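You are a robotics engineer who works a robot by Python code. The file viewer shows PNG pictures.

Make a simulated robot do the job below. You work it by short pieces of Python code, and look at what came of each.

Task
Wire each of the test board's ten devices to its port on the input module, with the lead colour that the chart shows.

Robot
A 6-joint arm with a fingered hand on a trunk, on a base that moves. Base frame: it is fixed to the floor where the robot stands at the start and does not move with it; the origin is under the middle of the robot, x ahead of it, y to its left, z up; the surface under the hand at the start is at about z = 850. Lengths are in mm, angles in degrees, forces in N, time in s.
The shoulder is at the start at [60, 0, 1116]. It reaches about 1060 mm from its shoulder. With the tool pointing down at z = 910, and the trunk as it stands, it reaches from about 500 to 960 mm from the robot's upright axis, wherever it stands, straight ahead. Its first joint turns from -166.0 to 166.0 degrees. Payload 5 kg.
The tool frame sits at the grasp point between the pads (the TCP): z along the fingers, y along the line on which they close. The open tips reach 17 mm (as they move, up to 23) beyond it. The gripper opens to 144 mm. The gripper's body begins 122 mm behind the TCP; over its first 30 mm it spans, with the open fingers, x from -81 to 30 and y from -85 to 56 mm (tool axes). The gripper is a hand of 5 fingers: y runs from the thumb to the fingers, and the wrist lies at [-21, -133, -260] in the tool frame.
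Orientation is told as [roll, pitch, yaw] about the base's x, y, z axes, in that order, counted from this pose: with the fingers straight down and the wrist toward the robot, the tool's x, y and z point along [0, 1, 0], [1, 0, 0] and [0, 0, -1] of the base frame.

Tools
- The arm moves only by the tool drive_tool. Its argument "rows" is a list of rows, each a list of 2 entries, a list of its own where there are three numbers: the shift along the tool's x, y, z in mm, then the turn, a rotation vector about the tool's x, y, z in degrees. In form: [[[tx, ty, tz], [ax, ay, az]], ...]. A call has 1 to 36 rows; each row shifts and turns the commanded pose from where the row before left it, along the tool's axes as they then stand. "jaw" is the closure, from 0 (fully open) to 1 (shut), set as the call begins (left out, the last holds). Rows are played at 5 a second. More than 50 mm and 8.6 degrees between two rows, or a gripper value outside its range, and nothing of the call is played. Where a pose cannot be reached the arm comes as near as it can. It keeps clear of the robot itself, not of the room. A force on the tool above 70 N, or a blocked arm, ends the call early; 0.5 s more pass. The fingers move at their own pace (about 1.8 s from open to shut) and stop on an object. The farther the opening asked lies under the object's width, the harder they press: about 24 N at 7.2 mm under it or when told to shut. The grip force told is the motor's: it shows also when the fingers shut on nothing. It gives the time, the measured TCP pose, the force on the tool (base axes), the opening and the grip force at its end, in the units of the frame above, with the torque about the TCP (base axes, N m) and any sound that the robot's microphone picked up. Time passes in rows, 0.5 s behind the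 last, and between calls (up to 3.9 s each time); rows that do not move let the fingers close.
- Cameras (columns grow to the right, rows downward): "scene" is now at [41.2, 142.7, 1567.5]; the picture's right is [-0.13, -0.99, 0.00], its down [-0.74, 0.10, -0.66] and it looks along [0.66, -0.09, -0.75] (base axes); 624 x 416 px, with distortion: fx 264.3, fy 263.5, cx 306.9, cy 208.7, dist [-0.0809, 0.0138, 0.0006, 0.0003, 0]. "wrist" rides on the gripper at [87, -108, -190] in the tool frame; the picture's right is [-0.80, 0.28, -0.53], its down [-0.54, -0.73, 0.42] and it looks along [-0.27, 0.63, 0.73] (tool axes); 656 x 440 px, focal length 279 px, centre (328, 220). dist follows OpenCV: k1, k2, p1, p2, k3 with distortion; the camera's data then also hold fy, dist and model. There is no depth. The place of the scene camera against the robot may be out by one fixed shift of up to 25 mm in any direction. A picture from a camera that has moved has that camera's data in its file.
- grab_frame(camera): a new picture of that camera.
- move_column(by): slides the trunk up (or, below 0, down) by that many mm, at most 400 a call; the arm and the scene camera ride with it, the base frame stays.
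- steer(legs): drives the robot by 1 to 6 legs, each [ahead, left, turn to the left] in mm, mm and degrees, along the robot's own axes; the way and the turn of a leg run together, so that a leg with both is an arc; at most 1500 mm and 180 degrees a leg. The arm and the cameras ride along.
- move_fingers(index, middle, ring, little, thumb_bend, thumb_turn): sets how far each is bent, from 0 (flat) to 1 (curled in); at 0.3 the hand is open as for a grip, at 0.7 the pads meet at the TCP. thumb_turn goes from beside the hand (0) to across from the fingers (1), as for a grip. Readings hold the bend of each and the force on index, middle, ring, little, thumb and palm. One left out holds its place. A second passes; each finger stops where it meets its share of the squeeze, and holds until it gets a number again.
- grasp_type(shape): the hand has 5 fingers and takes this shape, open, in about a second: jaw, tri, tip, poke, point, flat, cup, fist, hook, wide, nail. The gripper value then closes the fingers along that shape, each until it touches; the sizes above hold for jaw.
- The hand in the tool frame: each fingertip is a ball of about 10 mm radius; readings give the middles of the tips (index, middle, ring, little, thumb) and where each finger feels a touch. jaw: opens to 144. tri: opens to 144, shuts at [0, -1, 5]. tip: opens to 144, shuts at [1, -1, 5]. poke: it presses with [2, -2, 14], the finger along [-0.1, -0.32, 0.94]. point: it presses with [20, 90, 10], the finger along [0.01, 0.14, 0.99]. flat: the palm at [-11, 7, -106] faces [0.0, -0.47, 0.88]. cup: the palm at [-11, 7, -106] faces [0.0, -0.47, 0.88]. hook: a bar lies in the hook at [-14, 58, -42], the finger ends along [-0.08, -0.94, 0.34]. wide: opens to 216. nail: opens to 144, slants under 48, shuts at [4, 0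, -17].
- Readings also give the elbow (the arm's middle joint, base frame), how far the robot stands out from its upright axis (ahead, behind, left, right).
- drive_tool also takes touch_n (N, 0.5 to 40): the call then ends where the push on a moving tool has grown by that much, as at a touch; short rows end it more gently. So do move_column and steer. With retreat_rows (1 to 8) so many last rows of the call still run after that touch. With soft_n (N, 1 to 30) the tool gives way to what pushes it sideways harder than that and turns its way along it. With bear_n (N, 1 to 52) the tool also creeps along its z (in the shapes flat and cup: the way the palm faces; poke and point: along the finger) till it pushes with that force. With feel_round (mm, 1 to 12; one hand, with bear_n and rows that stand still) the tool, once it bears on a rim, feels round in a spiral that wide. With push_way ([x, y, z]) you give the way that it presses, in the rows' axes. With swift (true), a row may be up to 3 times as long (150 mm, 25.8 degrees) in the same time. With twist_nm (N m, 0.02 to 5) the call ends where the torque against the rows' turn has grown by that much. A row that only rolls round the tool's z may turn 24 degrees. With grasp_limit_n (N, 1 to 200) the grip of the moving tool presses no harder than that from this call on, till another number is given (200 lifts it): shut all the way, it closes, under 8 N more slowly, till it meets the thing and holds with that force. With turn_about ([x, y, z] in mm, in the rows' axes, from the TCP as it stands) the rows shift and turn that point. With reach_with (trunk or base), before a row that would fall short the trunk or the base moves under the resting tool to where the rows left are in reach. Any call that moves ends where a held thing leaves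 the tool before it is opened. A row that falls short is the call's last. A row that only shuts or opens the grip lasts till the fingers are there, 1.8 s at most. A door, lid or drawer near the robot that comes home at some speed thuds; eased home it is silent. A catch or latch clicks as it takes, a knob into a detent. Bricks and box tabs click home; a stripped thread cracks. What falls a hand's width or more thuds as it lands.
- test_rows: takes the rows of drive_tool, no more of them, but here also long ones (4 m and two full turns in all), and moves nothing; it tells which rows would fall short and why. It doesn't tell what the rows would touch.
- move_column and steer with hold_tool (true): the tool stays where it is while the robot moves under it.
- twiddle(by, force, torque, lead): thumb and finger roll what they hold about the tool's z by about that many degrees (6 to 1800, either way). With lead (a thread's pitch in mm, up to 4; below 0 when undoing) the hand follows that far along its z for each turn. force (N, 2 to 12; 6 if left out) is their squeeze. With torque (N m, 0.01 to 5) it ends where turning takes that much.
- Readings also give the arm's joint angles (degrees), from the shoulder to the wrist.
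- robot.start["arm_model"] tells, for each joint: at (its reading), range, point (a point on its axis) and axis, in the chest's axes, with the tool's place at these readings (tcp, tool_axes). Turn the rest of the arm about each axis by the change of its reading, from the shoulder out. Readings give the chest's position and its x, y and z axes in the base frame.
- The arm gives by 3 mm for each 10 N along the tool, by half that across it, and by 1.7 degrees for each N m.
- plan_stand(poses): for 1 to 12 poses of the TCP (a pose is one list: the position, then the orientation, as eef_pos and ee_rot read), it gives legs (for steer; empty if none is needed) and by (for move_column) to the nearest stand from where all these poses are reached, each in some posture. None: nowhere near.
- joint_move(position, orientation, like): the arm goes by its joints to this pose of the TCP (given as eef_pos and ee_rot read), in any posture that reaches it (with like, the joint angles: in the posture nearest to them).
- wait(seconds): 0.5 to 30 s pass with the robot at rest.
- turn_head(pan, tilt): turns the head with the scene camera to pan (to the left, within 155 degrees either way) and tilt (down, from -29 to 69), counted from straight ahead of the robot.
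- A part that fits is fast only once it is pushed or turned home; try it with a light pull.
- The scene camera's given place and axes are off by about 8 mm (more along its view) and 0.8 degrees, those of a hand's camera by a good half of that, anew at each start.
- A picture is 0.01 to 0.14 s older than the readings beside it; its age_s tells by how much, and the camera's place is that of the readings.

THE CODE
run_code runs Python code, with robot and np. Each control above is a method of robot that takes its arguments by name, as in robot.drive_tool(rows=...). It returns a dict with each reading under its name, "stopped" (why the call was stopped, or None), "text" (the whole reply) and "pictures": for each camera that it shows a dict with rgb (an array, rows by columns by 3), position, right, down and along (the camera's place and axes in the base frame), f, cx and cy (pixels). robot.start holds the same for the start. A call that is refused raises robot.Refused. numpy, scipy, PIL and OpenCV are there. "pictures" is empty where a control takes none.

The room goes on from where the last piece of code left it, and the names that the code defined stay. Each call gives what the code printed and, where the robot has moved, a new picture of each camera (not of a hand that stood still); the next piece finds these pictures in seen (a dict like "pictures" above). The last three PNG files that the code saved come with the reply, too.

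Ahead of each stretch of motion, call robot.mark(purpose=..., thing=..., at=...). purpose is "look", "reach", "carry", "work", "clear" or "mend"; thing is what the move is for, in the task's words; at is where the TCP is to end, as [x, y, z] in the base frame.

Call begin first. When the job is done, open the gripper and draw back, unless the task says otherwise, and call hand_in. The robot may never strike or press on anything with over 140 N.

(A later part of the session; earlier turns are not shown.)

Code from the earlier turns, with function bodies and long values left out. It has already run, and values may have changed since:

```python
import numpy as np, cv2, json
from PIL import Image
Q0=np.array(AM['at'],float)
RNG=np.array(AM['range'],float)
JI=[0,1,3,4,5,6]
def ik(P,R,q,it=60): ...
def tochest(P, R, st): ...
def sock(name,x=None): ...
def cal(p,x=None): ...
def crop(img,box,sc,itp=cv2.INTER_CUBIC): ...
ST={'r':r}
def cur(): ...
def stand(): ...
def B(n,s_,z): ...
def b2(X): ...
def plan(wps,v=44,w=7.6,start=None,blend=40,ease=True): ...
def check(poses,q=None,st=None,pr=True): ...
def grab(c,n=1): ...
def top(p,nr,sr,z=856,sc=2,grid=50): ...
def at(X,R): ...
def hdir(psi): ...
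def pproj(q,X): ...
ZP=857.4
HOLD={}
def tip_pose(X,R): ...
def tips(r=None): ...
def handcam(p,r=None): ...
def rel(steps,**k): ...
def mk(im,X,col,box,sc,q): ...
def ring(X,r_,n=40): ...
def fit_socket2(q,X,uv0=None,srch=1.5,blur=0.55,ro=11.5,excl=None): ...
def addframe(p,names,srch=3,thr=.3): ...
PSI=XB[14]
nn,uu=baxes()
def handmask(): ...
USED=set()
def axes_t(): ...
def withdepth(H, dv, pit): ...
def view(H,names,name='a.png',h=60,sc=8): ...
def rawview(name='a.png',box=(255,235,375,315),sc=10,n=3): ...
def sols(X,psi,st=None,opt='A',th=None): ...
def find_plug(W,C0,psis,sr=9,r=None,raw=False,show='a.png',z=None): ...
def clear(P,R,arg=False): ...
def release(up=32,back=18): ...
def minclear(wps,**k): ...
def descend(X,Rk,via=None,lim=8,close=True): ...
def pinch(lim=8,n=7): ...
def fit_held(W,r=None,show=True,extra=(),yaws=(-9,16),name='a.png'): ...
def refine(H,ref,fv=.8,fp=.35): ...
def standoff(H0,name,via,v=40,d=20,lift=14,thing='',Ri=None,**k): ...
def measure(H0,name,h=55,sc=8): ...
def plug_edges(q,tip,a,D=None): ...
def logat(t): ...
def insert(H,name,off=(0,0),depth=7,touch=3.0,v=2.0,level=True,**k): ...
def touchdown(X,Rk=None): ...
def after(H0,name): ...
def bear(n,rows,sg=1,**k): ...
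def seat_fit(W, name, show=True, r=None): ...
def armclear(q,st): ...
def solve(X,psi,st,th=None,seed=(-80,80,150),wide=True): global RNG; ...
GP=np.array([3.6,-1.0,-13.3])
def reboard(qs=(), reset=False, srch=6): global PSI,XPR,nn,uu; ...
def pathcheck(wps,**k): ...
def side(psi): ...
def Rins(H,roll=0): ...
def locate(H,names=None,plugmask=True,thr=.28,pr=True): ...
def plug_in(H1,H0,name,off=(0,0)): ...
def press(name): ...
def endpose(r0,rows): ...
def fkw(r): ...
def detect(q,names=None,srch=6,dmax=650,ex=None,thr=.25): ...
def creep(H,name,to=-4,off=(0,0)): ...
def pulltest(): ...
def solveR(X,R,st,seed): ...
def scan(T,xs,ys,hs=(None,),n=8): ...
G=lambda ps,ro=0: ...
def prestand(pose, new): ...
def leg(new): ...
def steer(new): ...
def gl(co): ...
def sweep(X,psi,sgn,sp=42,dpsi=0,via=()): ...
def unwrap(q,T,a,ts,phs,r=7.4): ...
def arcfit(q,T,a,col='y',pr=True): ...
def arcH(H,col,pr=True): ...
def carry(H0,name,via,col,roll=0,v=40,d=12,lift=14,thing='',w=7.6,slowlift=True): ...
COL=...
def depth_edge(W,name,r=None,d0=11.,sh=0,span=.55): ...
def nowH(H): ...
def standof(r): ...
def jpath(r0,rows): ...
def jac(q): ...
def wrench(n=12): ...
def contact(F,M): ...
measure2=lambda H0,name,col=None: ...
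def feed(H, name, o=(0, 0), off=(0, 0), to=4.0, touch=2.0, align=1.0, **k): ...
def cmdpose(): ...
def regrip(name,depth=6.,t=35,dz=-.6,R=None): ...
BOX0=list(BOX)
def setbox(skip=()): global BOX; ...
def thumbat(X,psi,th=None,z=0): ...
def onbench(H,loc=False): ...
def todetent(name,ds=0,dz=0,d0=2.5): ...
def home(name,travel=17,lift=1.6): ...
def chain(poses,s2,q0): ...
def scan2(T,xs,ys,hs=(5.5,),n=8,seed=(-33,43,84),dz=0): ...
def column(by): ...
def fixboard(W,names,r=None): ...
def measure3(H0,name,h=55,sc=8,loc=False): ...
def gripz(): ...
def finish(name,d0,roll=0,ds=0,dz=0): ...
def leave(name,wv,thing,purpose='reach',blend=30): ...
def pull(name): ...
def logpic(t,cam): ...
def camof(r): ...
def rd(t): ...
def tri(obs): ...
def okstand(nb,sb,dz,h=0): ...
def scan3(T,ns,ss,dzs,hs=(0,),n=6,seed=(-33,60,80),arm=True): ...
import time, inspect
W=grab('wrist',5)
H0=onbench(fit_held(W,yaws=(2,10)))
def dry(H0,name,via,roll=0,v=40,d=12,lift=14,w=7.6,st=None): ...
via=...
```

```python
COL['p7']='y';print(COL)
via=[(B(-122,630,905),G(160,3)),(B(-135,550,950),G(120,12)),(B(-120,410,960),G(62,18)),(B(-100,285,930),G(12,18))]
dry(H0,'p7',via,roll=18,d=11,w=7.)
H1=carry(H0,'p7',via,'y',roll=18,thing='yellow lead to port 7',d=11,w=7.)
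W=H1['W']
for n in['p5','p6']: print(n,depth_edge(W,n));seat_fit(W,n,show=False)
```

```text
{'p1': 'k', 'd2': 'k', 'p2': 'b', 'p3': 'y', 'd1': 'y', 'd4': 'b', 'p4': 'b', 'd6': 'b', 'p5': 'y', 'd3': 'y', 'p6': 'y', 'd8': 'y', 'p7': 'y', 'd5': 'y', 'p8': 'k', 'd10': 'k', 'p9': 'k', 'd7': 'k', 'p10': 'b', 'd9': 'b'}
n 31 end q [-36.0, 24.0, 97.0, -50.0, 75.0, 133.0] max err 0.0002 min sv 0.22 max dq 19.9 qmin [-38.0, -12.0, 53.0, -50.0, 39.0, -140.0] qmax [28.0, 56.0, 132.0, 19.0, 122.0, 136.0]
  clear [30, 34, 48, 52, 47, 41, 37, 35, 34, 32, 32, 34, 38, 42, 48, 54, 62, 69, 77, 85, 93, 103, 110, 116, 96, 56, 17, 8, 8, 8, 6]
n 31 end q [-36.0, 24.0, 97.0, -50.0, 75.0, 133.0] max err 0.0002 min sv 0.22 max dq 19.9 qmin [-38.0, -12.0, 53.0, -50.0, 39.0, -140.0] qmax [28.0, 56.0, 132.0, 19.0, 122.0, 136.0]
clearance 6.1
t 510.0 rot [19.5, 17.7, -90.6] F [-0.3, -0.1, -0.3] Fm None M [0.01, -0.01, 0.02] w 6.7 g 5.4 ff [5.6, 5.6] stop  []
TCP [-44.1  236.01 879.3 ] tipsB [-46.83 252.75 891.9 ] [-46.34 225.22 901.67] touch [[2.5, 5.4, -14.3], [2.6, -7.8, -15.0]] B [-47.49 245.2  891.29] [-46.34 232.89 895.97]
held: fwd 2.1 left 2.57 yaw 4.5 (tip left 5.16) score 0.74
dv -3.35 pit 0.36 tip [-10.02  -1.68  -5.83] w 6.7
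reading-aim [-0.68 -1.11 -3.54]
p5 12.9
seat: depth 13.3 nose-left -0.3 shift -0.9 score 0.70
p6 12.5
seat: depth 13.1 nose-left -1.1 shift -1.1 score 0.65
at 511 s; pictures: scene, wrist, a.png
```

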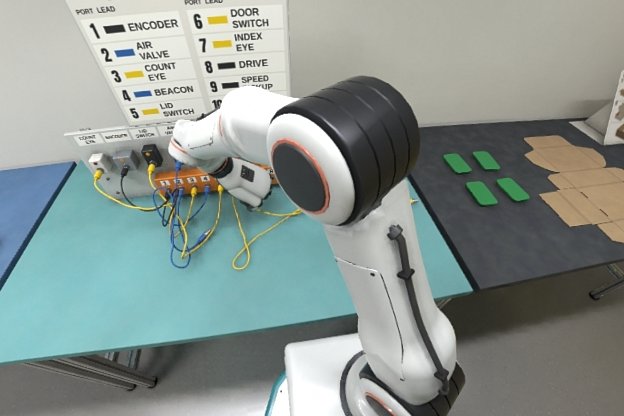

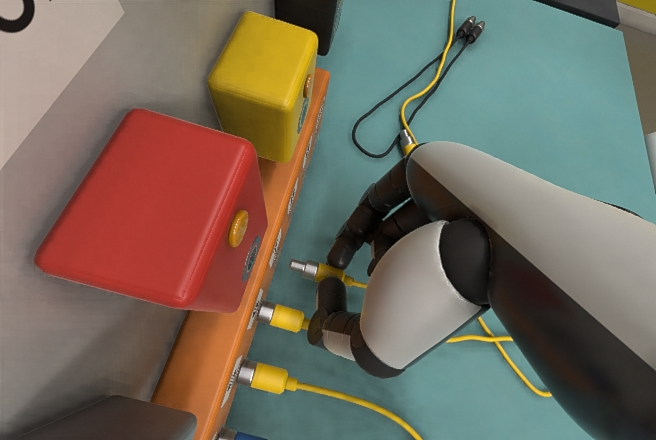

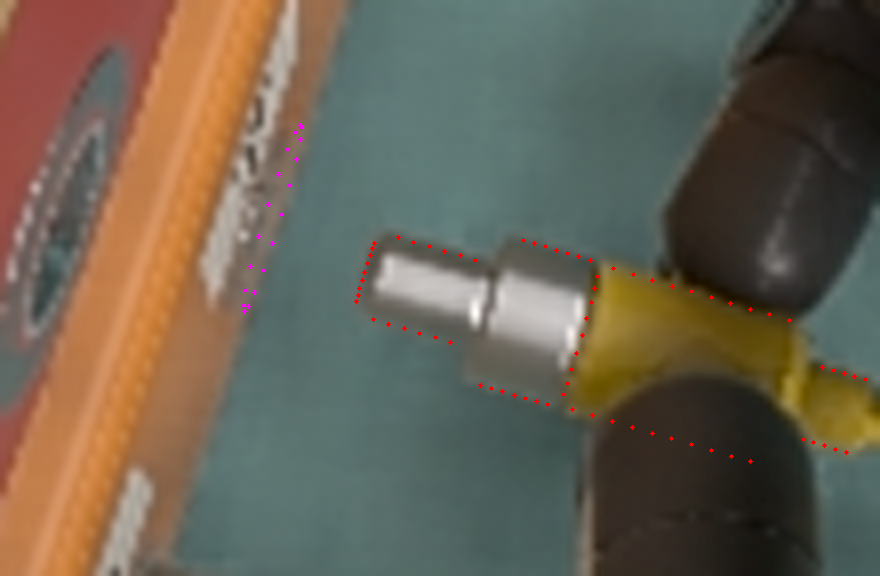

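```python
W=grab('wrist',5);fixboard(W,['p5','p6']);setbox()
H1=measure3(H0,'p7')
print(ST['r']['fingertips'],ST['r']['bend'])
```

```text
seat: depth 13.3 nose-left -0.3 shift -0.9 score 0.70
seat: depth 13.1 nose-left -0.9 shift -1.1 score 0.65
board moved n 1.3 s -0.8
held: fwd 2.1 left 2.57 yaw 4.5 (tip left 5.15) score 0.74
dv -3.34 pit 0.37 tip [-11.32  -0.83  -5.82] w 6.7
[[4.8, 12.3, -16.5], [-12.6, -3.3, -82.5], [-34.9, -6.2, -93.4], [-52.0, -8.1, -100.0], [2.9, -16.8, -18.2]] [0.74, 1.0, 1.0, 1.0, 0.52, 1.0]
at 511 s; pictures: a.png
```

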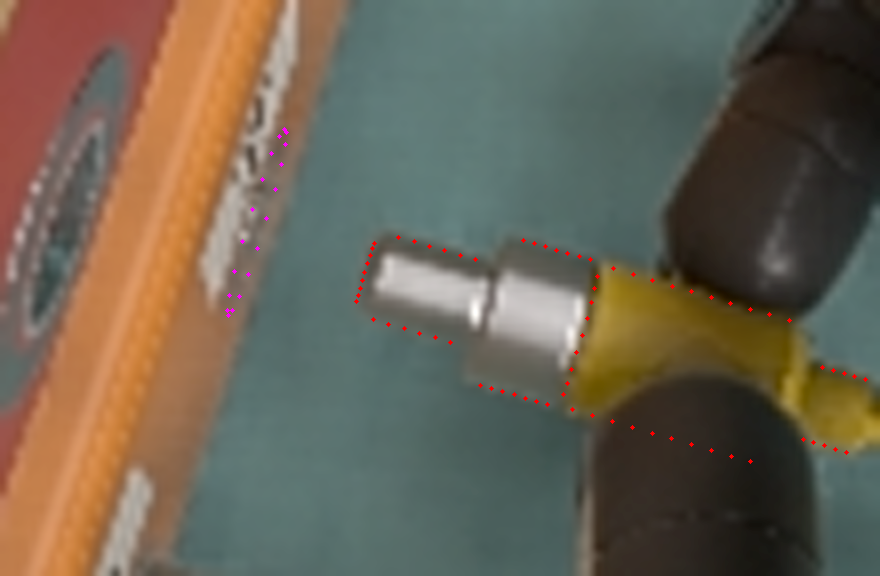

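```python
H1b=withdepth(H1,-3.0,0.3)
d=feed(H1b,'p7',o=(-.55,-.6),off=(0,0),to=5,touch=2.3)
```

```text
t 513.5 rot [20.3, 17.6, -89.8] F [0.1, -0.7, -0.9] Fm None M [0.01, 0.04, 0.01] w 6.6 g 7.9 ff [7.3, 6.4] stop stopped in row 11: the force on the tool changed by as much as was ask []
rows 11 tip [3.02 0.15 0.67] edge depth 3.2
TCP [-30.78 238.41 885.  ] tipsB [-33.75 255.28 895.47] [-32.02 227.61 907.32] touch [[3.8, 5.3, -13.9], [2.6, -7.5, -15.2]] B [-32.88 247.65 897.08] [-33.38 235.6  901.72]
held: fwd 0.6 left 2.46 yaw 3.2 (tip left 4.32) score 0.77
at 514 s; pictures: scene, wrist, a.png
```

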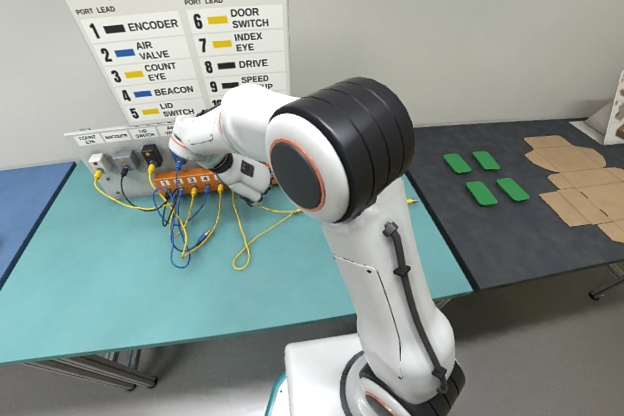

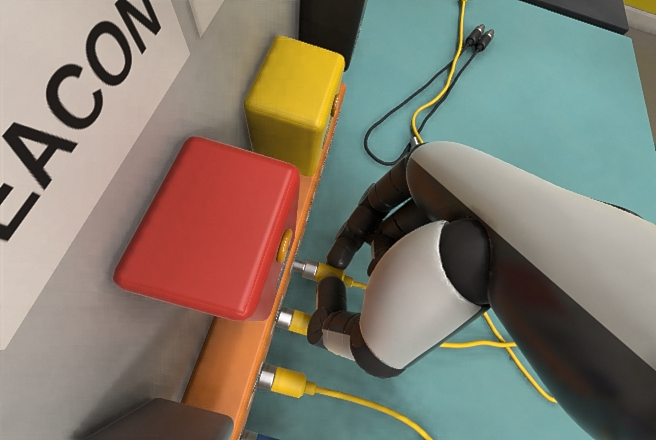

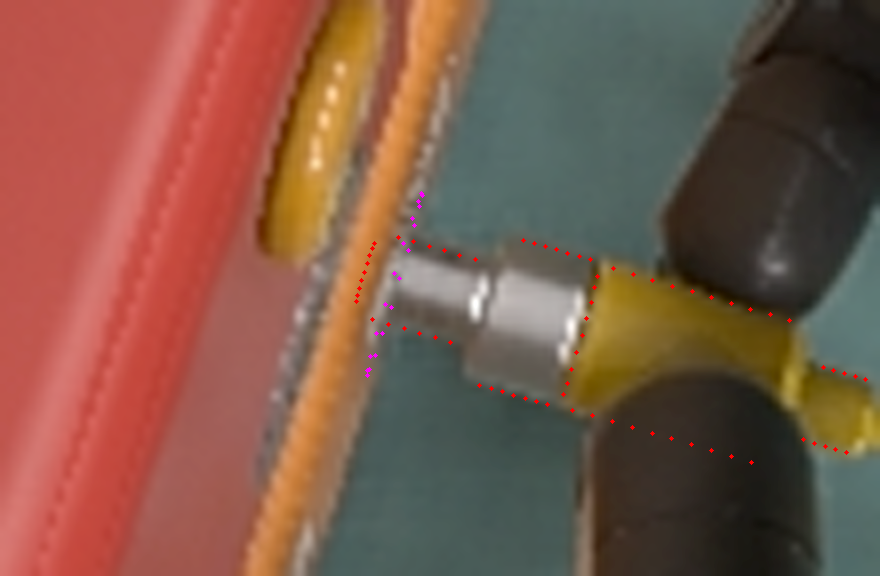

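```python
ok=finish('p7',d,roll=18,dz=-.3);print(ok,sorted(USED))
```

```text
t 515.0 rot [20.1, 17.5, -90.0] F [-6.2, -3.4, -0.6] Fm None M [0.07, -0.1, -0.08] w 7.1 g 17.5 ff [15.8, 13.5] stop  []
TCP [-28.22 237.85 884.1 ] tipsB [-30.48 255.71 896.29] [-31.09 228.46 906.52] touch [[3.8, 5.8, -14.8], [3.0, -7.8, -14.7]] B [-30.67 247.77 896.86] [-30.17 234.68 900.59]
edge depth 5.0
t 517.6 rot [20.1, 17.5, -90.1] F [-16.2, -2.1, -1.6] Fm [-16.11, -2.54, -1.72] M [0.04, -0.17, 0.01] w 6.2 g 23.9 ff [23.2, 19.8] stop  [('heard', 'snap')]
TCP [-16.87 237.91 884.9 ] tipsB [-19.17 255.77 897.09] [-21.82 228.82 906.93] touch [[3.4, 5.5, -10.3], [2.6, -8.2, -11.3]] B [-18.03 246.34 893.59] [-17.9  233.43 898.34]
edge depth 8.2
seat: depth 7.1 nose-left -5.4 shift 2.5 score 0.37
t 519.1 rot [20.2, 17.6, -89.8] F [-0.9, -0.9, -3.7] Fm [-1.32, -0.09, -2.74] M [0.03, -0.02, 0.04] w 5.3 g 24.0 ff [22.9, 20.0] stop  []
pull -1.0 N, edge depth 10.1
None ['d1', 'd2', 'd3', 'd4', 'p1', 'p2', 'p3', 'p4', 'p5', 'p6']
at 520 s; pictures: scene, wrist, a.png
```

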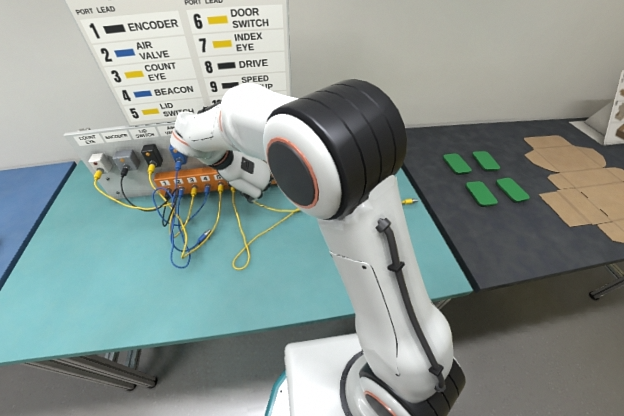

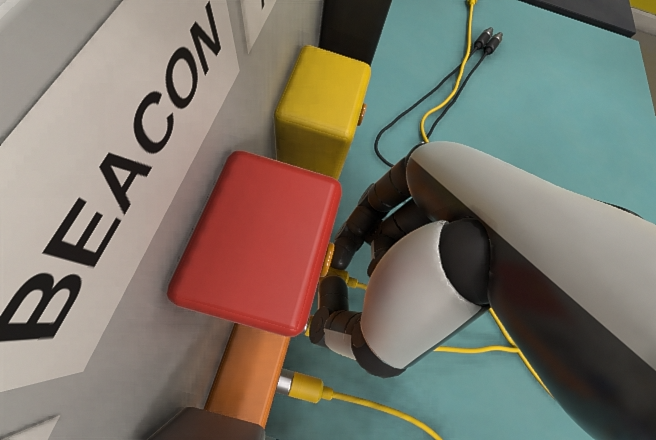

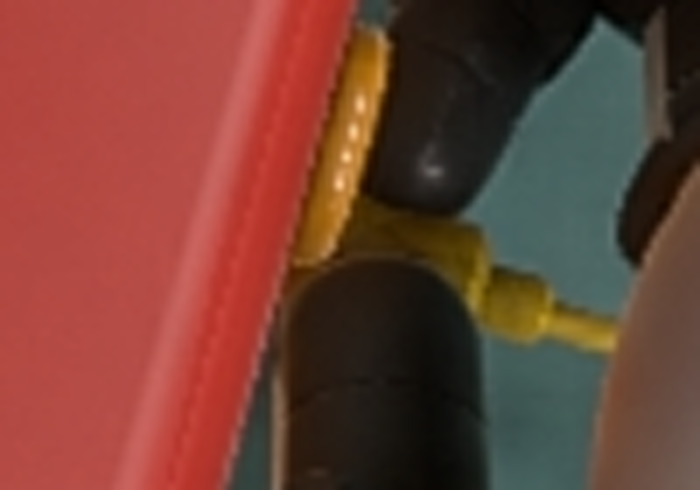

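```python
r=rel([(-1.2,0,.4),(-1.2,0,.3),(0,0,0),(0,0,0),(0,0,0)]);tips();print('pull',np.array(r['mean force'])@nn)
W=grab('wrist',3);q=cal(handcam(W)[0])
c=np.round(pproj(q,sock('p7')-nn*25)[0]).astype(int);box=(c[0]-45,c[1]-35,c[0]+55,c[1]+35);im=crop(W['rgb'],box,7);im=(255*(im/255.)**.7).astype(np.uint8)
P_e,_,_=plug_edges(q,sock('p7')+nn*11.8,nn);mk(im,P_e,(255,0,0),box,7,q);Image.fromarray(im).save('a.png')
```

```text
t 521.3 rot [20.2, 17.4, -89.6] F [5.1, 0.5, -3.6] Fm [4.48, 0.87, -3.18] M [0.0, 0.04, 0.05] w 5.1 g 23.7 ff [21.0, 20.5] stop  []
TCP [-19.6  238.05 885.4 ] tipsB [-21.54 254.79 896.68] [-22.32 228.37 907.86] touch [[3.2, 3.8, -10.2], [2.2, -8.1, -9.4]] B [-20.7  244.8  894.45] [-20.36 233.1  896.97]
pull 4.541581810179806
at 522 s; pictures: scene, wrist, a.png
```

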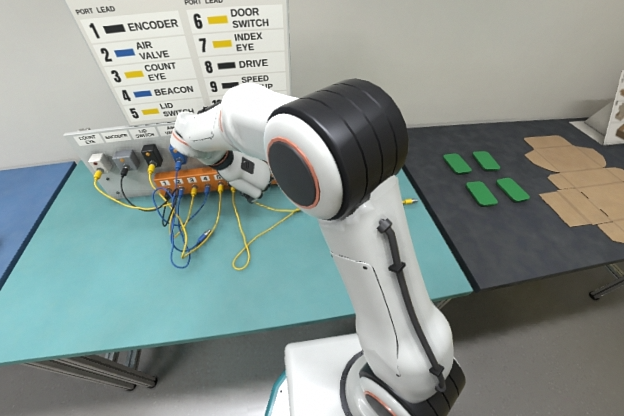

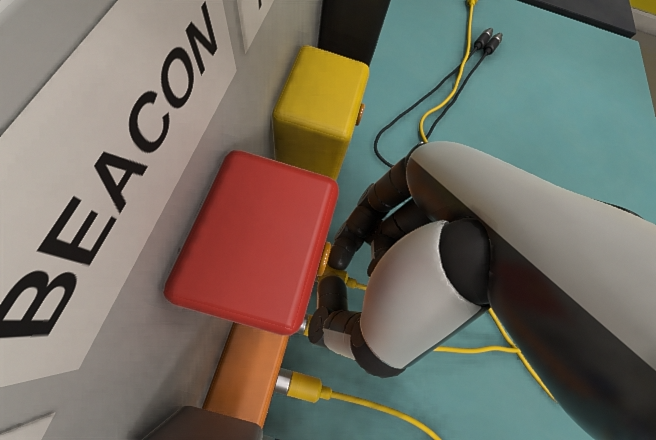

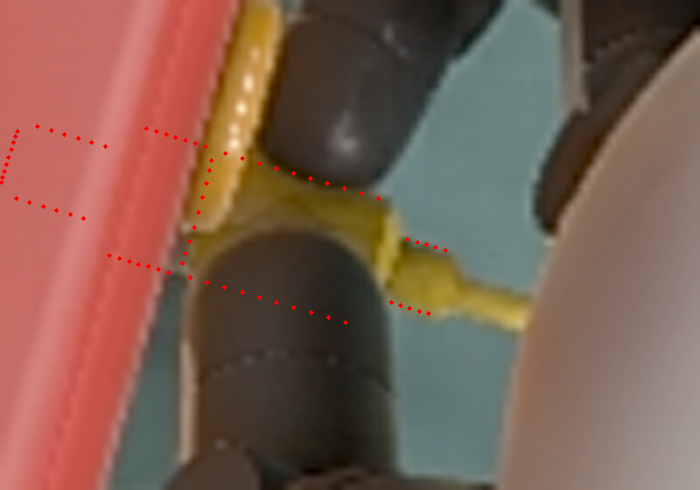

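```python
USED.add('p7')
S=grab('scene',4);W=grab('wrist',4)
Image.fromarray(top(handcam(W)[0],(-300,120),(330,800),sc=2.2,grid=50)).save('a.png')
Image.fromarray(top(S,(-440,120),(-50,800),sc=1.5,grid=50)).save('b.png')
Image.fromarray(crop(W['rgb'],(350,0,560,190),5)).save('c.png')
```

```text
at 522 s; pictures: a.png, b.png, c.png
```

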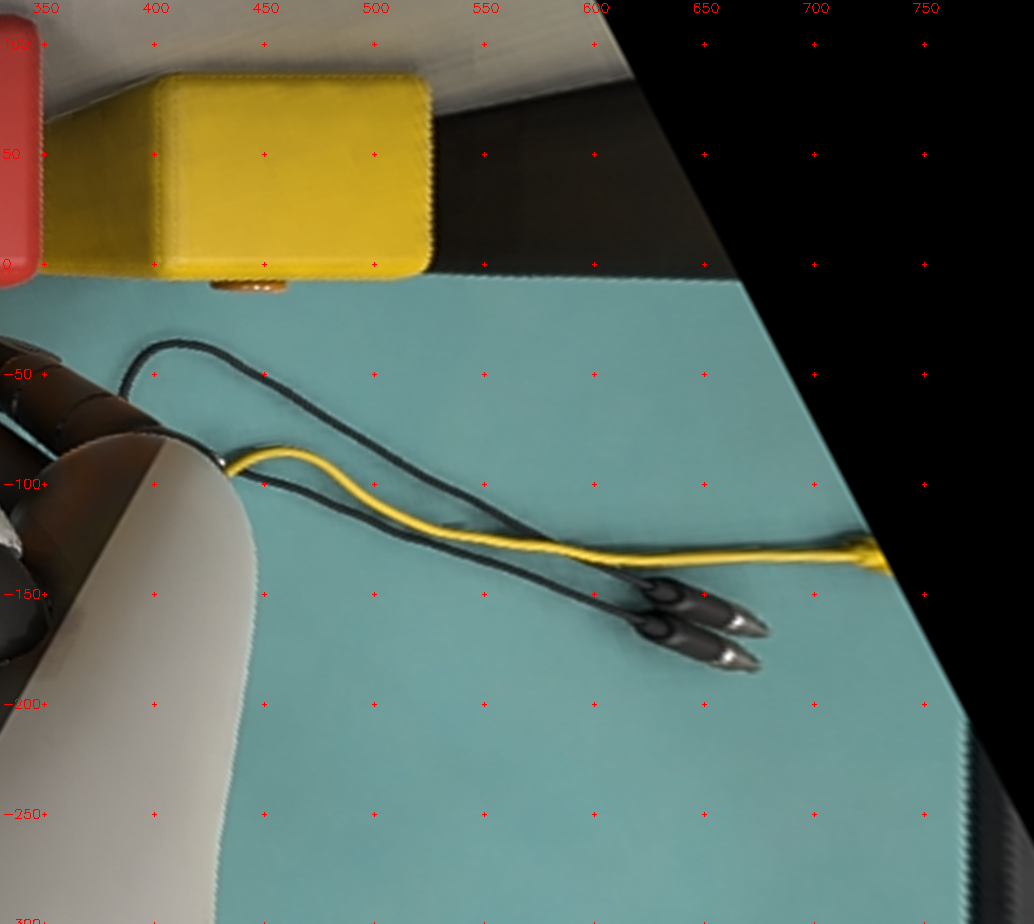

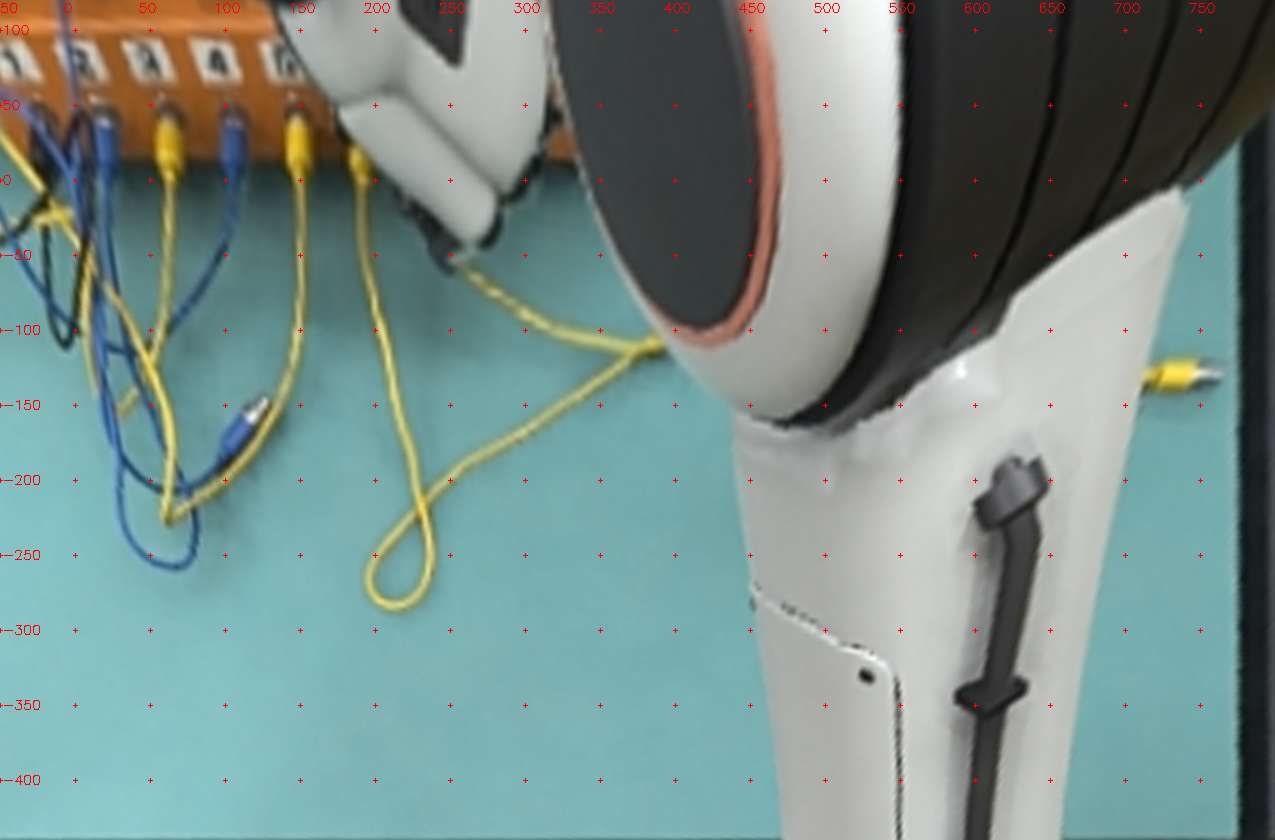

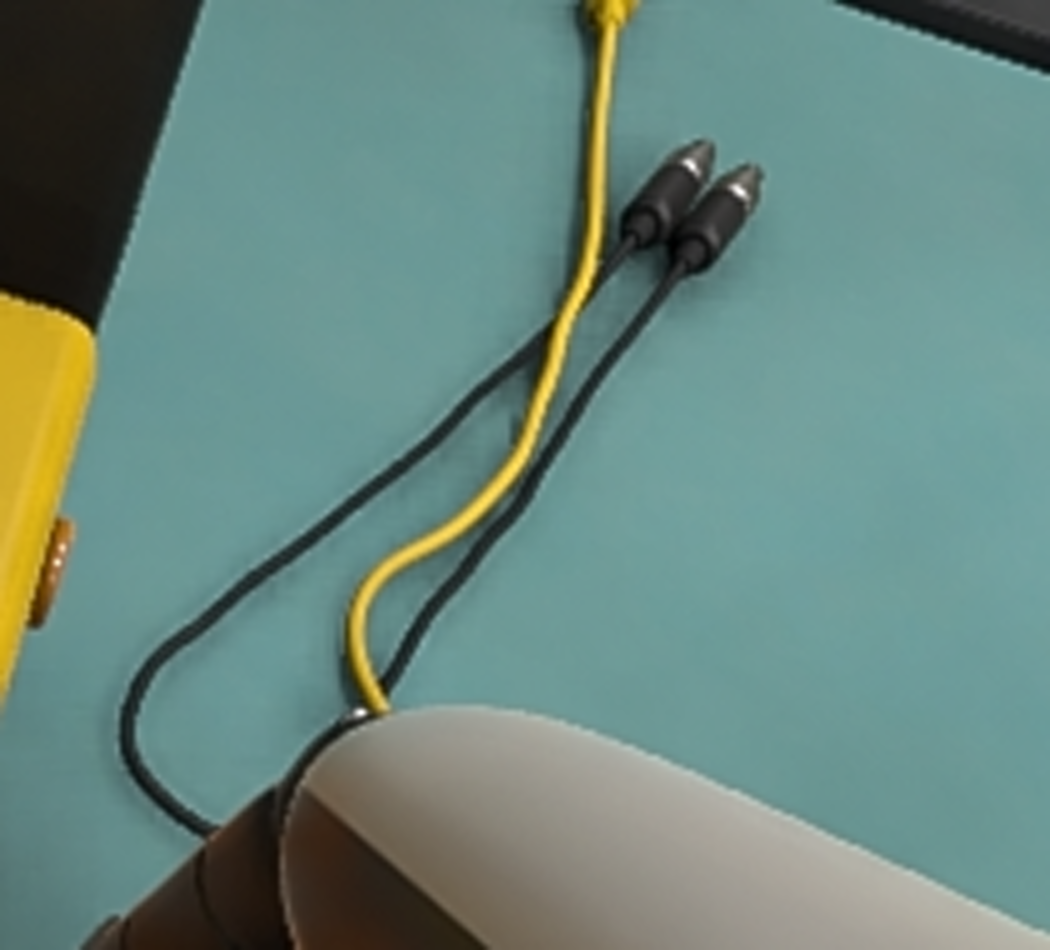

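```python
print(b2(np.r_[stand()[:2],0]),stand(),RNG[JI])
Y4b=B(-130,742,ZP);K2a=B(-175,645,ZP);K2b=B(-157,650,ZP)
def ins(name,roll=0,t=45): return (sock(name)-nn*t,G(PSI-3,roll))
T=[(Y4b,G(-87)),(B(-180,450,980),G(-40)),ins('d5'),ins('d5',0,20),(B(-180,450,980),G(-50)),(K2a,G(-112)),(B(-180,450,930),G(-50,9)),ins('p8',18),ins('p8',18,20),(B(-180,450,930),G(-50,9)),(K2b,G(-108)),ins('d10'),ins('d10',0,20)]
t0=time.time()
res=scan3(T,[-720,-660,-600,-540],[100,180,260,340,420],[-200,-100,0,60],hs=(0,),n=12,seed=(-33,60,120));print(time.time()-t0)
```

```text
[-657.27  482.69    0.  ] (218.8, -178.3, np.float64(3.9623343980887085), 1015.5) [[-164.  164.]
 [ -84.  118.]
 [   2.  147.]
 [-164.  164.]
 [-164.  164.]
 [-172.  172.]]
(0.01, -720, 260, -100, 0, 'sv 0.03 mg 10 dq 38 ac -36', [-27, 12, 20, -91, 53, 97], [29, 75, 109, -46, 154, 140])
(0.01, -720, 260, 0, 0, 'sv 0.05 mg 20 dq 38 ac -36', [-27, 20, 22, -80, 41, 113], [29, 81, 113, -51, 137, 151])
(0.01, -720, 340, -100, 0, 'sv 0.15 mg 23 dq 21 ac -36', [-34, 13, 48, -76, 58, 103], [24, 60, 108, -48, 141, 146])
(0.01, -720, 340, 0, 0, 'sv 0.17 mg 16 dq 21 ac -36', [-34, 20, 48, -71, 47, 118], [24, 67, 111, -51, 127, 156])
(0.01, -720, 340, 60, 0, 'sv 0.16 mg 10 dq 23 ac -36', [-34, 25, 46, -75, 41, 128], [24, 73, 112, -50, 121, 162])
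(0.01, -720, 420, -200, 0, 'sv 0.09 mg 3 dq 19 ac -36', [-39, 10, 43, -88, 78, 85], [18, 48, 97, -51, 161, 137])
(0.01, -720, 420, -100, 0, 'sv 0.19 mg 21 dq 15 ac -36', [-39, 13, 59, -77, 64, 105], [18, 53, 105, -50, 136, 151])
(0.01, -720, 420, 0, 0, 'sv 0.22 mg 11 dq 16 ac -36', [-39, 20, 60, -72, 53, 118], [18, 61, 109, -49, 122, 161])
(0.01, -720, 420, 60, 0, 'sv 0.22 mg 6 dq 17 ac -36', [-39, 26, 58, -74, 47, 125], [18, 67, 109, -46, 116, 166])
(0.01, -660, 180, -100, 0, 'sv 0.08 mg 24 dq 34 ac -36', [-21, 3, 29, -83, 45, 93], [37, 70, 119, -44, 140, 138])
(0.01, -660, 180, 0, 0, 'sv 0.09 mg 22 dq 35 ac -36', [-21, 11, 30, -76, 32, 112], [37, 77, 123, -52, 127, 150])
(0.01, -660, 180, 60, 0, 'sv 0.07 mg 14 dq 39 ac -36', [-21, 18, 24, -79, 27, 120], [37, 84, 124, -56, 123, 158])
31.691686868667603
at 522 s; pictures: none, as the robot has not moved
```

```python
def stof(nb,sb,dz,h=0): b=B(nb,sb,0);return (b[0],b[1],PSI+h,1116.+dz)
def pinfo(X,R,s2,seed=(-60,80,130)):
    p,r_=tochest(*at(X,R),s2);q=Q0.copy();q[0]=-np.degrees(np.arctan2(p[1],p[0]));q[1]=35;q[3]=80;q[4:]=seed
    q,e,sv=ik(p,r_,q);return '%s e %.3f sv %.2f arm %.0f hand %.0f'%(np.round(q[JI]).astype(int).tolist(),e,sv,armclear(q,s2),clear(*at(X,R)))
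setbox()
for s2 in[stand(),stof(-660,400,-100),stof(-660,330,-100)]:
    print(np.round(s2))
    for nm,X,ps_ in[('Y4b',Y4b,-87),('K2a',K2a,-112),('K2b',K2b,-108),('Y2a',B(-115,405,ZP),-65),('B2b',B(-165,113,ZP),-38)]:
        for ro in(0,12): print(' ',nm,ro,pinfo(X,G(ps_,ro),s2))
    for nm,ro in[('d5',0),('p8',18),('d10',0),('d8',0),('d6',0)]: print(' ',nm,pinfo(*ins(nm,ro),s2))
print(BOX0)
```

```text
[ 219. -178.    4. 1016.]
  Y4b 0 [12, 39, 83, -62, 114, 145] e 0.000 sv 0.30 arm 9 hand 9
  Y4b 12 [13, 31, 94, -52, 95, 158] e 0.000 sv 0.35 arm 39 hand 40
  K2a 0 [10, 37, 87, -48, 121, 164] e 0.000 sv 0.31 arm -7 hand -6
  K2a 12 [9, 28, 97, -41, 102, 172] e 0.110 sv 0.36 arm 18 hand 18
  K2b 0 [9, 39, 84, -51, 122, 160] e 0.000 sv 0.30 arm -22 hand -22
  K2b 12 [8, 30, 95, -43, 103, 172] e 0.052 sv 0.35 arm 8 hand 8
  Y2a 0 [-24, 38, 85, -56, 119, 154] e 0.000 sv 0.30 arm -20 hand -20
  Y2a 12 [-24, 29, 96, -47, 100, 168] e 0.000 sv 0.36 arm 31 hand 31
  B2b 0 [-53, 53, 59, -67, 137, 141] e 0.000 sv 0.18 arm 67 hand 43
  B2b 12 [-53, 43, 74, -52, 112, 161] e 0.000 sv 0.27 arm 95 hand 70
  d5 [-49, 37, 66, -78, 118, 111] e 0.000 sv 0.24 arm 118 hand 11
  p8 [-33, 19, 104, -51, 68, 134] e 0.000 sv 0.37 arm 88 hand 6
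  d10 [-15, 5, 111, -69, 77, 114] e 0.000 sv 0.39 arm 119 hand 34
  d8 [-32, 14, 100, -71, 92, 118] e 0.000 sv 0.37 arm 118 hand 34
  d6 [-44, 28, 80, -74, 108, 116] e 0.000 sv 0.30 arm 118 hand 34
[ 208.  -96.    5. 1016.]
  Y4b 0 [21, 44, 76, -66, 114, 138] e 0.000 sv 0.27 arm 9 hand 9
  Y4b 12 [22, 35, 87, -54, 95, 151] e 0.000 sv 0.33 arm 39 hand 40
  K2a 0 [19, 41, 81, -55, 123, 156] e 0.000 sv 0.29 arm -6 hand -6
  K2a 12 [18, 32, 92, -45, 103, 171] e 0.000 sv 0.35 arm 18 hand 18
  K2b 0 [18, 42, 78, -57, 124, 153] e 0.000 sv 0.27 arm -22 hand -22
  K2b 12 [17, 33, 90, -47, 104, 168] e 0.000 sv 0.34 arm 8 hand 8
  Y2a 0 [-15, 35, 91, -57, 112, 152] e 0.000 sv 0.33 arm -20 hand -20
  Y2a 12 [-14, 26, 101, -49, 94, 164] e 0.000 sv 0.37 arm 31 hand 31
  B2b 0 [-46, 42, 78, -59, 121, 149] e 0.000 sv 0.28 arm 67 hand 43
  B2b 12 [-46, 33, 90, -49, 101, 164] e 0.000 sv 0.34 arm 95 hand 70
  d5 [-42, 27, 82, -74, 106, 116] e 0.000 sv 0.30 arm 118 hand 11
  p8 [-23, 14, 111, -50, 61, 130] e 0.000 sv 0.37 arm 88 hand 6
  d10 [-3, 4, 113, -67, 68, 110] e 0.000 sv 0.38 arm 119 hand 34
  d8 [-21, 9, 107, -69, 83, 116] e 0.000 sv 0.39 arm 118 hand 34
  d6 [-36, 20, 92, -72, 98, 118] e 0.000 sv 0.34 arm 118 hand 34
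[ 202.  -27.    5. 1016.]
  Y4b 0 [26, 49, 67, -69, 115, 132] e 0.000 sv 0.24 arm 9 hand 9
  Y4b 12 [28, 40, 79, -57, 95, 145] e 0.000 sv 0.30 arm 39 hand 40
  K2a 0 [25, 45, 74, -60, 125, 149] e 0.000 sv 0.25 arm -6 hand -6
  K2a 12 [24, 35, 86, -49, 104, 165] e 0.000 sv 0.32 arm 18 hand 18
  K2b 0 [24, 47, 71, -62, 126, 145] e 0.000 sv 0.24 arm -22 hand -22
  K2b 12 [24, 37, 84, -51, 105, 162] e 0.000 sv 0.31 arm 8 hand 8
  Y2a 0 [-8, 33, 94, -59, 108, 150] e 0.000 sv 0.34 arm -20 hand -20
  Y2a 12 [-7, 24, 104, -50, 91, 161] e 0.000 sv 0.38 arm 31 hand 31
  B2b 0 [-42, 35, 91, -57, 112, 152] e 0.000 sv 0.33 arm 67 hand 43
  B2b 12 [-41, 26, 101, -49, 95, 164] e 0.000 sv 0.37 arm 95 hand 70
  d5 [-36, 20, 92, -72, 99, 117] e 0.000 sv 0.34 arm 118 hand 11
  p8 [-15, 11, 116, -49, 56, 125] e 0.000 sv 0.35 arm 88 hand 6
  d10 [6, 4, 112, -65, 60, 106] e 0.000 sv 0.35 arm 119 hand 34
  d8 [-13, 6, 110, -68, 76, 114] e 0.000 sv 0.39 arm 118 hand 34
  d6 [-29, 14, 100, -70, 91, 118] e 0.000 sv 0.37 arm 118 hand 34
[((35, -210, 850), (52, 575, 1102)), ((50, -175, 850), (85, -140, 1102)), ((50, 505, 850), (85, 540, 1102)), ((35, -33, 1100), (52, 397, 1410)), ((0, -180, 982), (36, 545, 1058)), ((0, -25, 874), (36, 385, 950)), ((292, -2000, 0), (400, 2000, 3000))]
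at 522 s; pictures: none, as the robot has not moved
```

```python
wv=[at(B(-130,330,965),G(-15,14)),at(B(-160,560,950),G(-62,8)),at(Y4b+[0,0,48]-hdir(-84)*6,G(-87,5))]
r=leave('p7',wv,'yellow lead, free end');tips()
W=grab('wrist',3);C,ps=find_plug(W,Y4b,np.arange(-102,-66,3.),sr=15)
Image.fromarray(top(handcam(W)[0],(-240,-20),(590,800),sc=4,grid=20)).save('c.png')
```

```text
n 16 end q [12.0, 32.0, 86.0, -60.0, 113.0, 146.0] max err 0.0001 min sv 0.31 max dq 6.0 qmin [-36.0, 7.0, 86.0, -60.0, 78.0, 129.0] qmax [12.0, 32.0, 110.0, -51.0, 113.0, 148.0]
clear [17, 46, 70, 94, 107, 106, 104, 101, 98, 95, 91, 78, 56, 37, 19, 22]
t 528.9 rot [21.7, 4.8, -177.2] F [-0.6, -0.6, 0.8] Fm None M [-0.01, -0.04, 0.02] w 26.8 g 0.0 ff [0.0, 0.0] stop  []
TCP [-133.92  739.38  890.1 ] tipsB [-157.73  735.25  904.25] [-111.68  736.8   910.19] touch [] B
plug [-132.17  728.3   857.4 ] psi -83.0 score 0.51
at 529 s; pictures: scene, wrist, a.png, c.png
```

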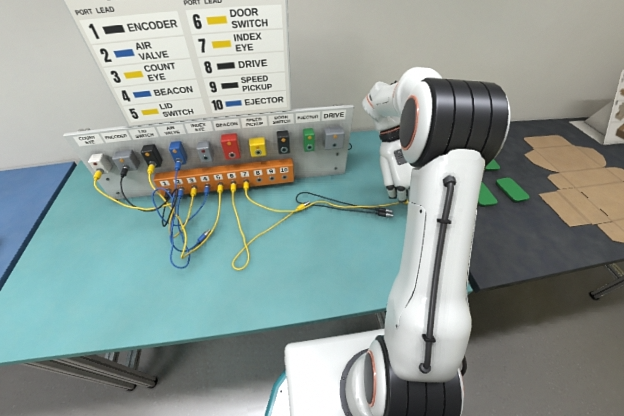

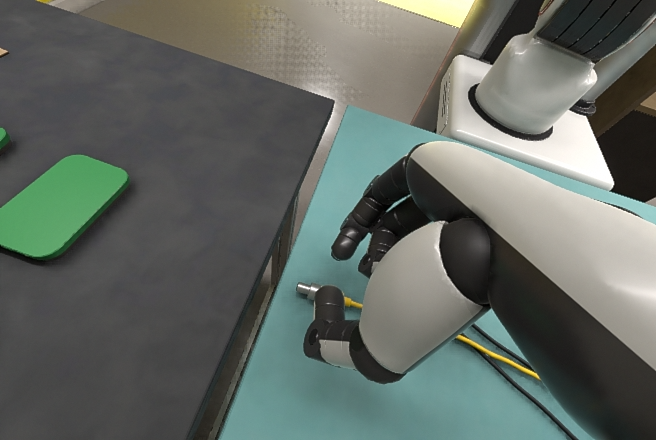

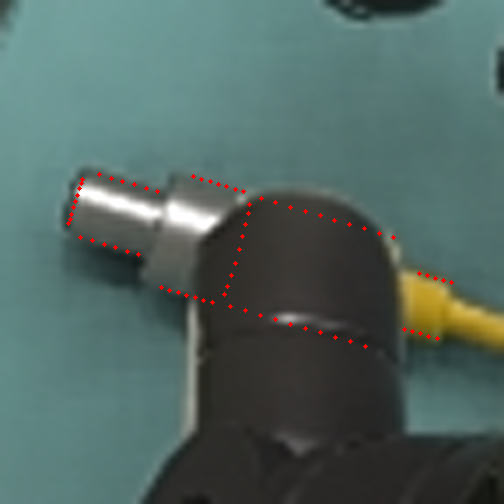

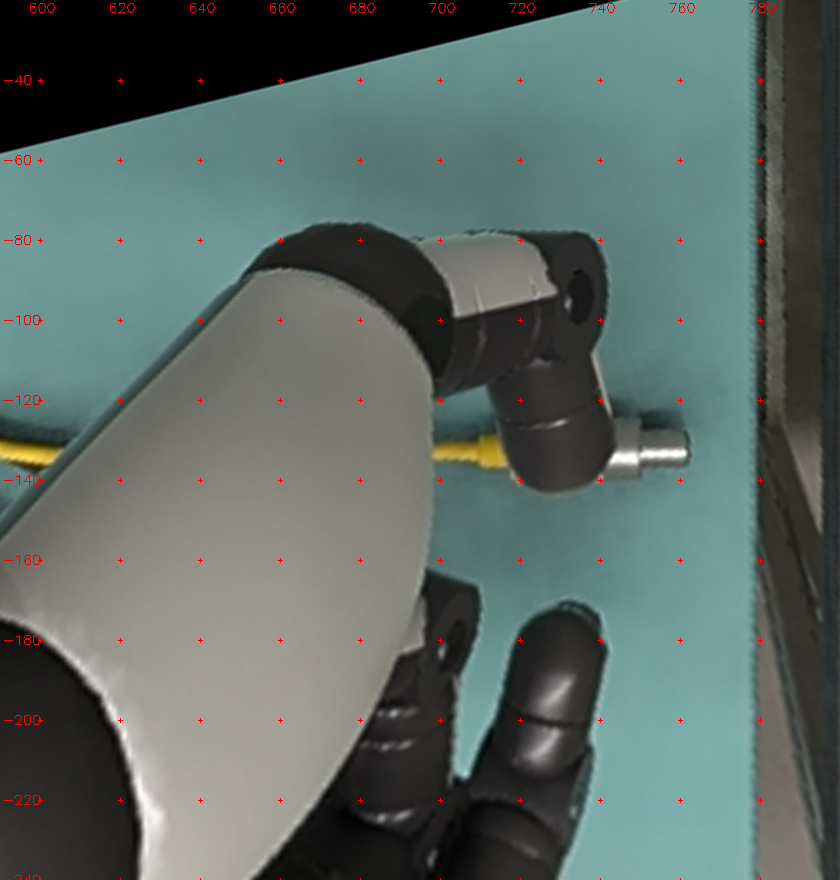

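```python
C=B(-132.2,729.0,ZP);Rk=G(-87,3);print(clear(*at(C,Rk)))
robot.mark(purpose='reach',thing='yellow lead, free end',at=at(C,Rk)[0].tolist())
descend(C,Rk,via=[at(C+[0,0,22],Rk)],close=False)
W=grab('wrist',3);C,ps=find_plug(W,C,np.arange(-96,-72,3.),sr=5);P,R=cur();print('GP',b2(P+R@GP))
```

```text
5.858082401655281
t 532.0 rot [21.8, 3.2, -177.0] F [-0.1, -0.6, 0.2] Fm None M [-0.03, 0.01, 0.01] w 26.6 g 0.1 ff [0.2, 0.0] stop stopped in row 5: the force on the tool changed by as much as was aske []
TCP [-133.7   729.56  845.3 ] tipsB [-157.63  725.7   860.06] [-110.92  726.89  864.76] touch [] B
plug [-132.11  729.65  857.4 ] psi -82.3 score 0.96
GP [-133.4   727.97  859.02]
at 532 s; pictures: scene, wrist, a.png
```

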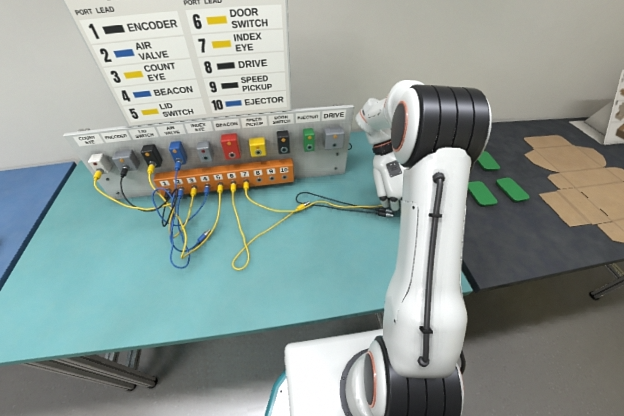

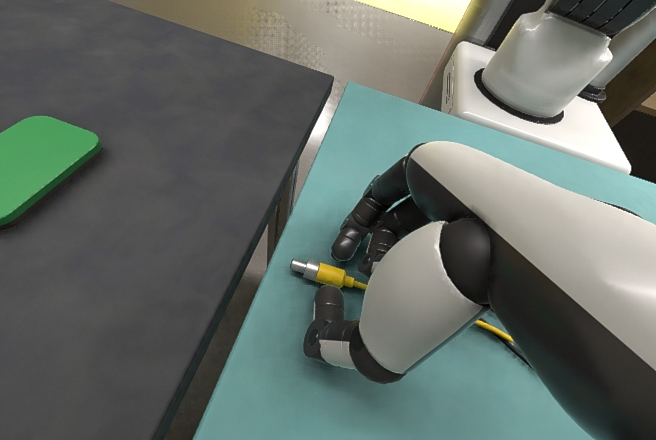

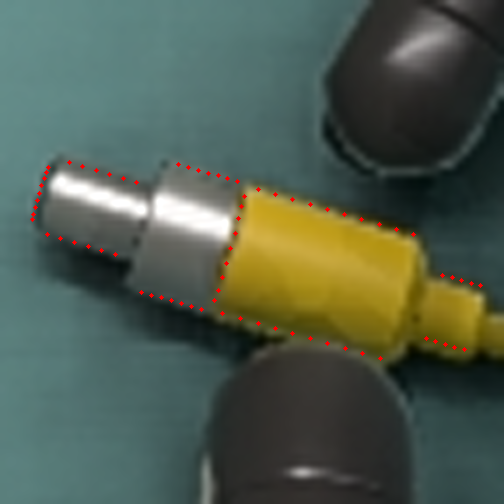

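```python
pinch(13,7)
H0=onbench(fit_held(grab('wrist',3)))
via=[(B(-165,690,915),G(-80,5)),(B(-205,500,990),G(-48,3)),(B(-170,260,1015),G(-10))]
dry(H0,'d5',via,roll=0,d=11)
```

```text
t 534.5 rot [21.8, 3.3, -177.1] F [-0.2, -0.2, 3.2] Fm [-0.02, 0.33, 2.7] M [-0.01, 0.0, -0.04] w 7.8 g 12.8 ff [10.1, 10.9] stop  []
TCP [-134.09  729.42  844.9 ] tipsB [-147.87  727.49  860.94] [-119.32  726.28  864.08] touch [[3.8, 5.7, -14.0], [3.4, -7.6, -14.4]] B [-140.53  727.47  858.96] [-127.26  727.52  859.95]
held: fwd 0.7 left 0.69 yaw 6.4 (tip left 4.34) score 0.71
on bench: dv -1.03 pit -0.16
n 23 end q [-48.0, 40.0, 62.0, -80.0, 122.0, 110.0] max err 0.0002 min sv 0.22 max dq 8.6 qmin [-52.0, 3.0, 62.0, -80.0, 108.0, 110.0] qmax [11.0, 40.0, 115.0, -57.0, 122.0, 151.0]
  clear [7, 7, 28, 52, 79, 104, 124, 151, 162, 162, 165, 168, 172, 177, 165, 129, 94, 56, 20, 12, 11, 11, 10]
at 536 s; pictures: scene, wrist, a.png
```

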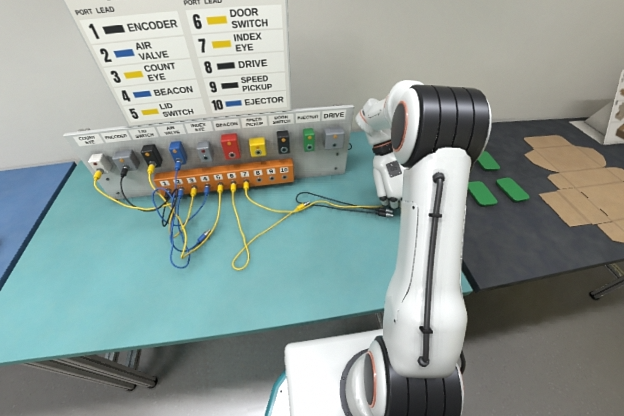

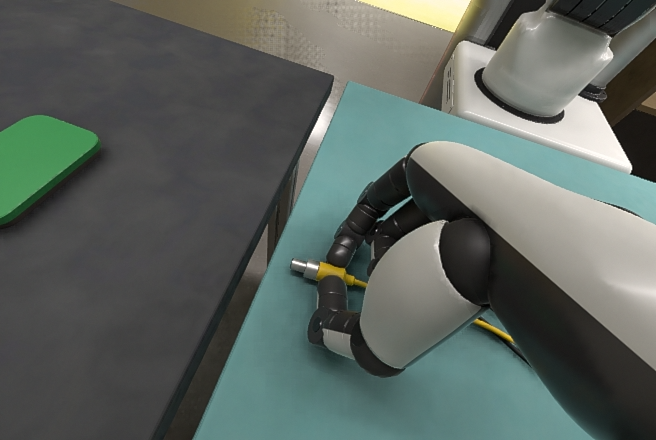

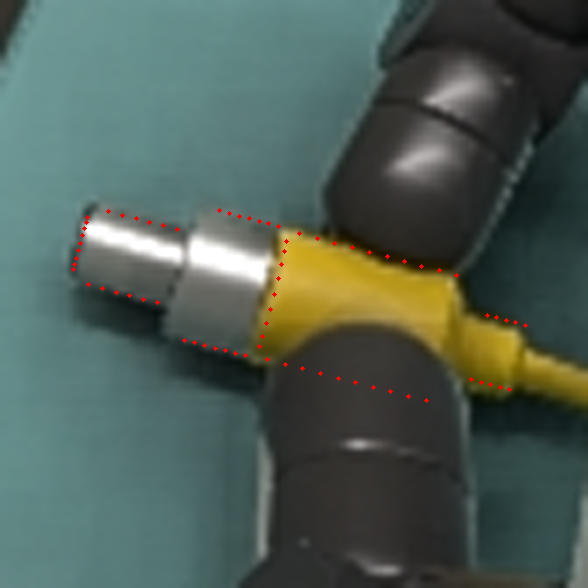

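```python
H1=carry(H0,'d5',via,'y',roll=0,thing='yellow lead to INDEX EYE',d=11)
W=H1['W']
for n in['d4']: print(n,depth_edge(W,n));seat_fit(W,n,show=False)
Hl=locate(H1)
```

```text
n 23 end q [-48.0, 40.0, 62.0, -80.0, 122.0, 110.0] max err 0.0002 min sv 0.22 max dq 8.6 qmin [-52.0, 3.0, 62.0, -80.0, 108.0, 110.0] qmax [11.0, 40.0, 115.0, -57.0, 122.0, 151.0]
clearance 6.7
t 541.3 rot [22.2, -0.1, -90.6] F [-0.8, 0.1, -0.4] Fm None M [0.01, 0.02, 0.01] w 7.0 g 12.5 ff [10.1, 10.2] stop  []
TCP [-41.72 143.88 985.3 ] tipsB [ -44.32  156.05 1002.06] [ -43.97  127.83 1003.56] touch [[4.1, 6.2, -13.3], [3.5, -9.4, -13.1]] B [-43.58 149.9  999.17] [-42.44 134.33 998.73]
held: fwd 1.2 left 2.25 yaw 4.7 (tip left 4.93) score 0.66
dv -3.24 pit -0.16 tip [-9.52  0.2  -4.08] w 7.0
reading-aim [ 1.48 -0.22 -2.31]
d4 11.7
seat: depth 12.0 nose-left -0.8 shift -0.7 score 0.57
no sockets
at 541 s; pictures: scene, wrist, a.png
```

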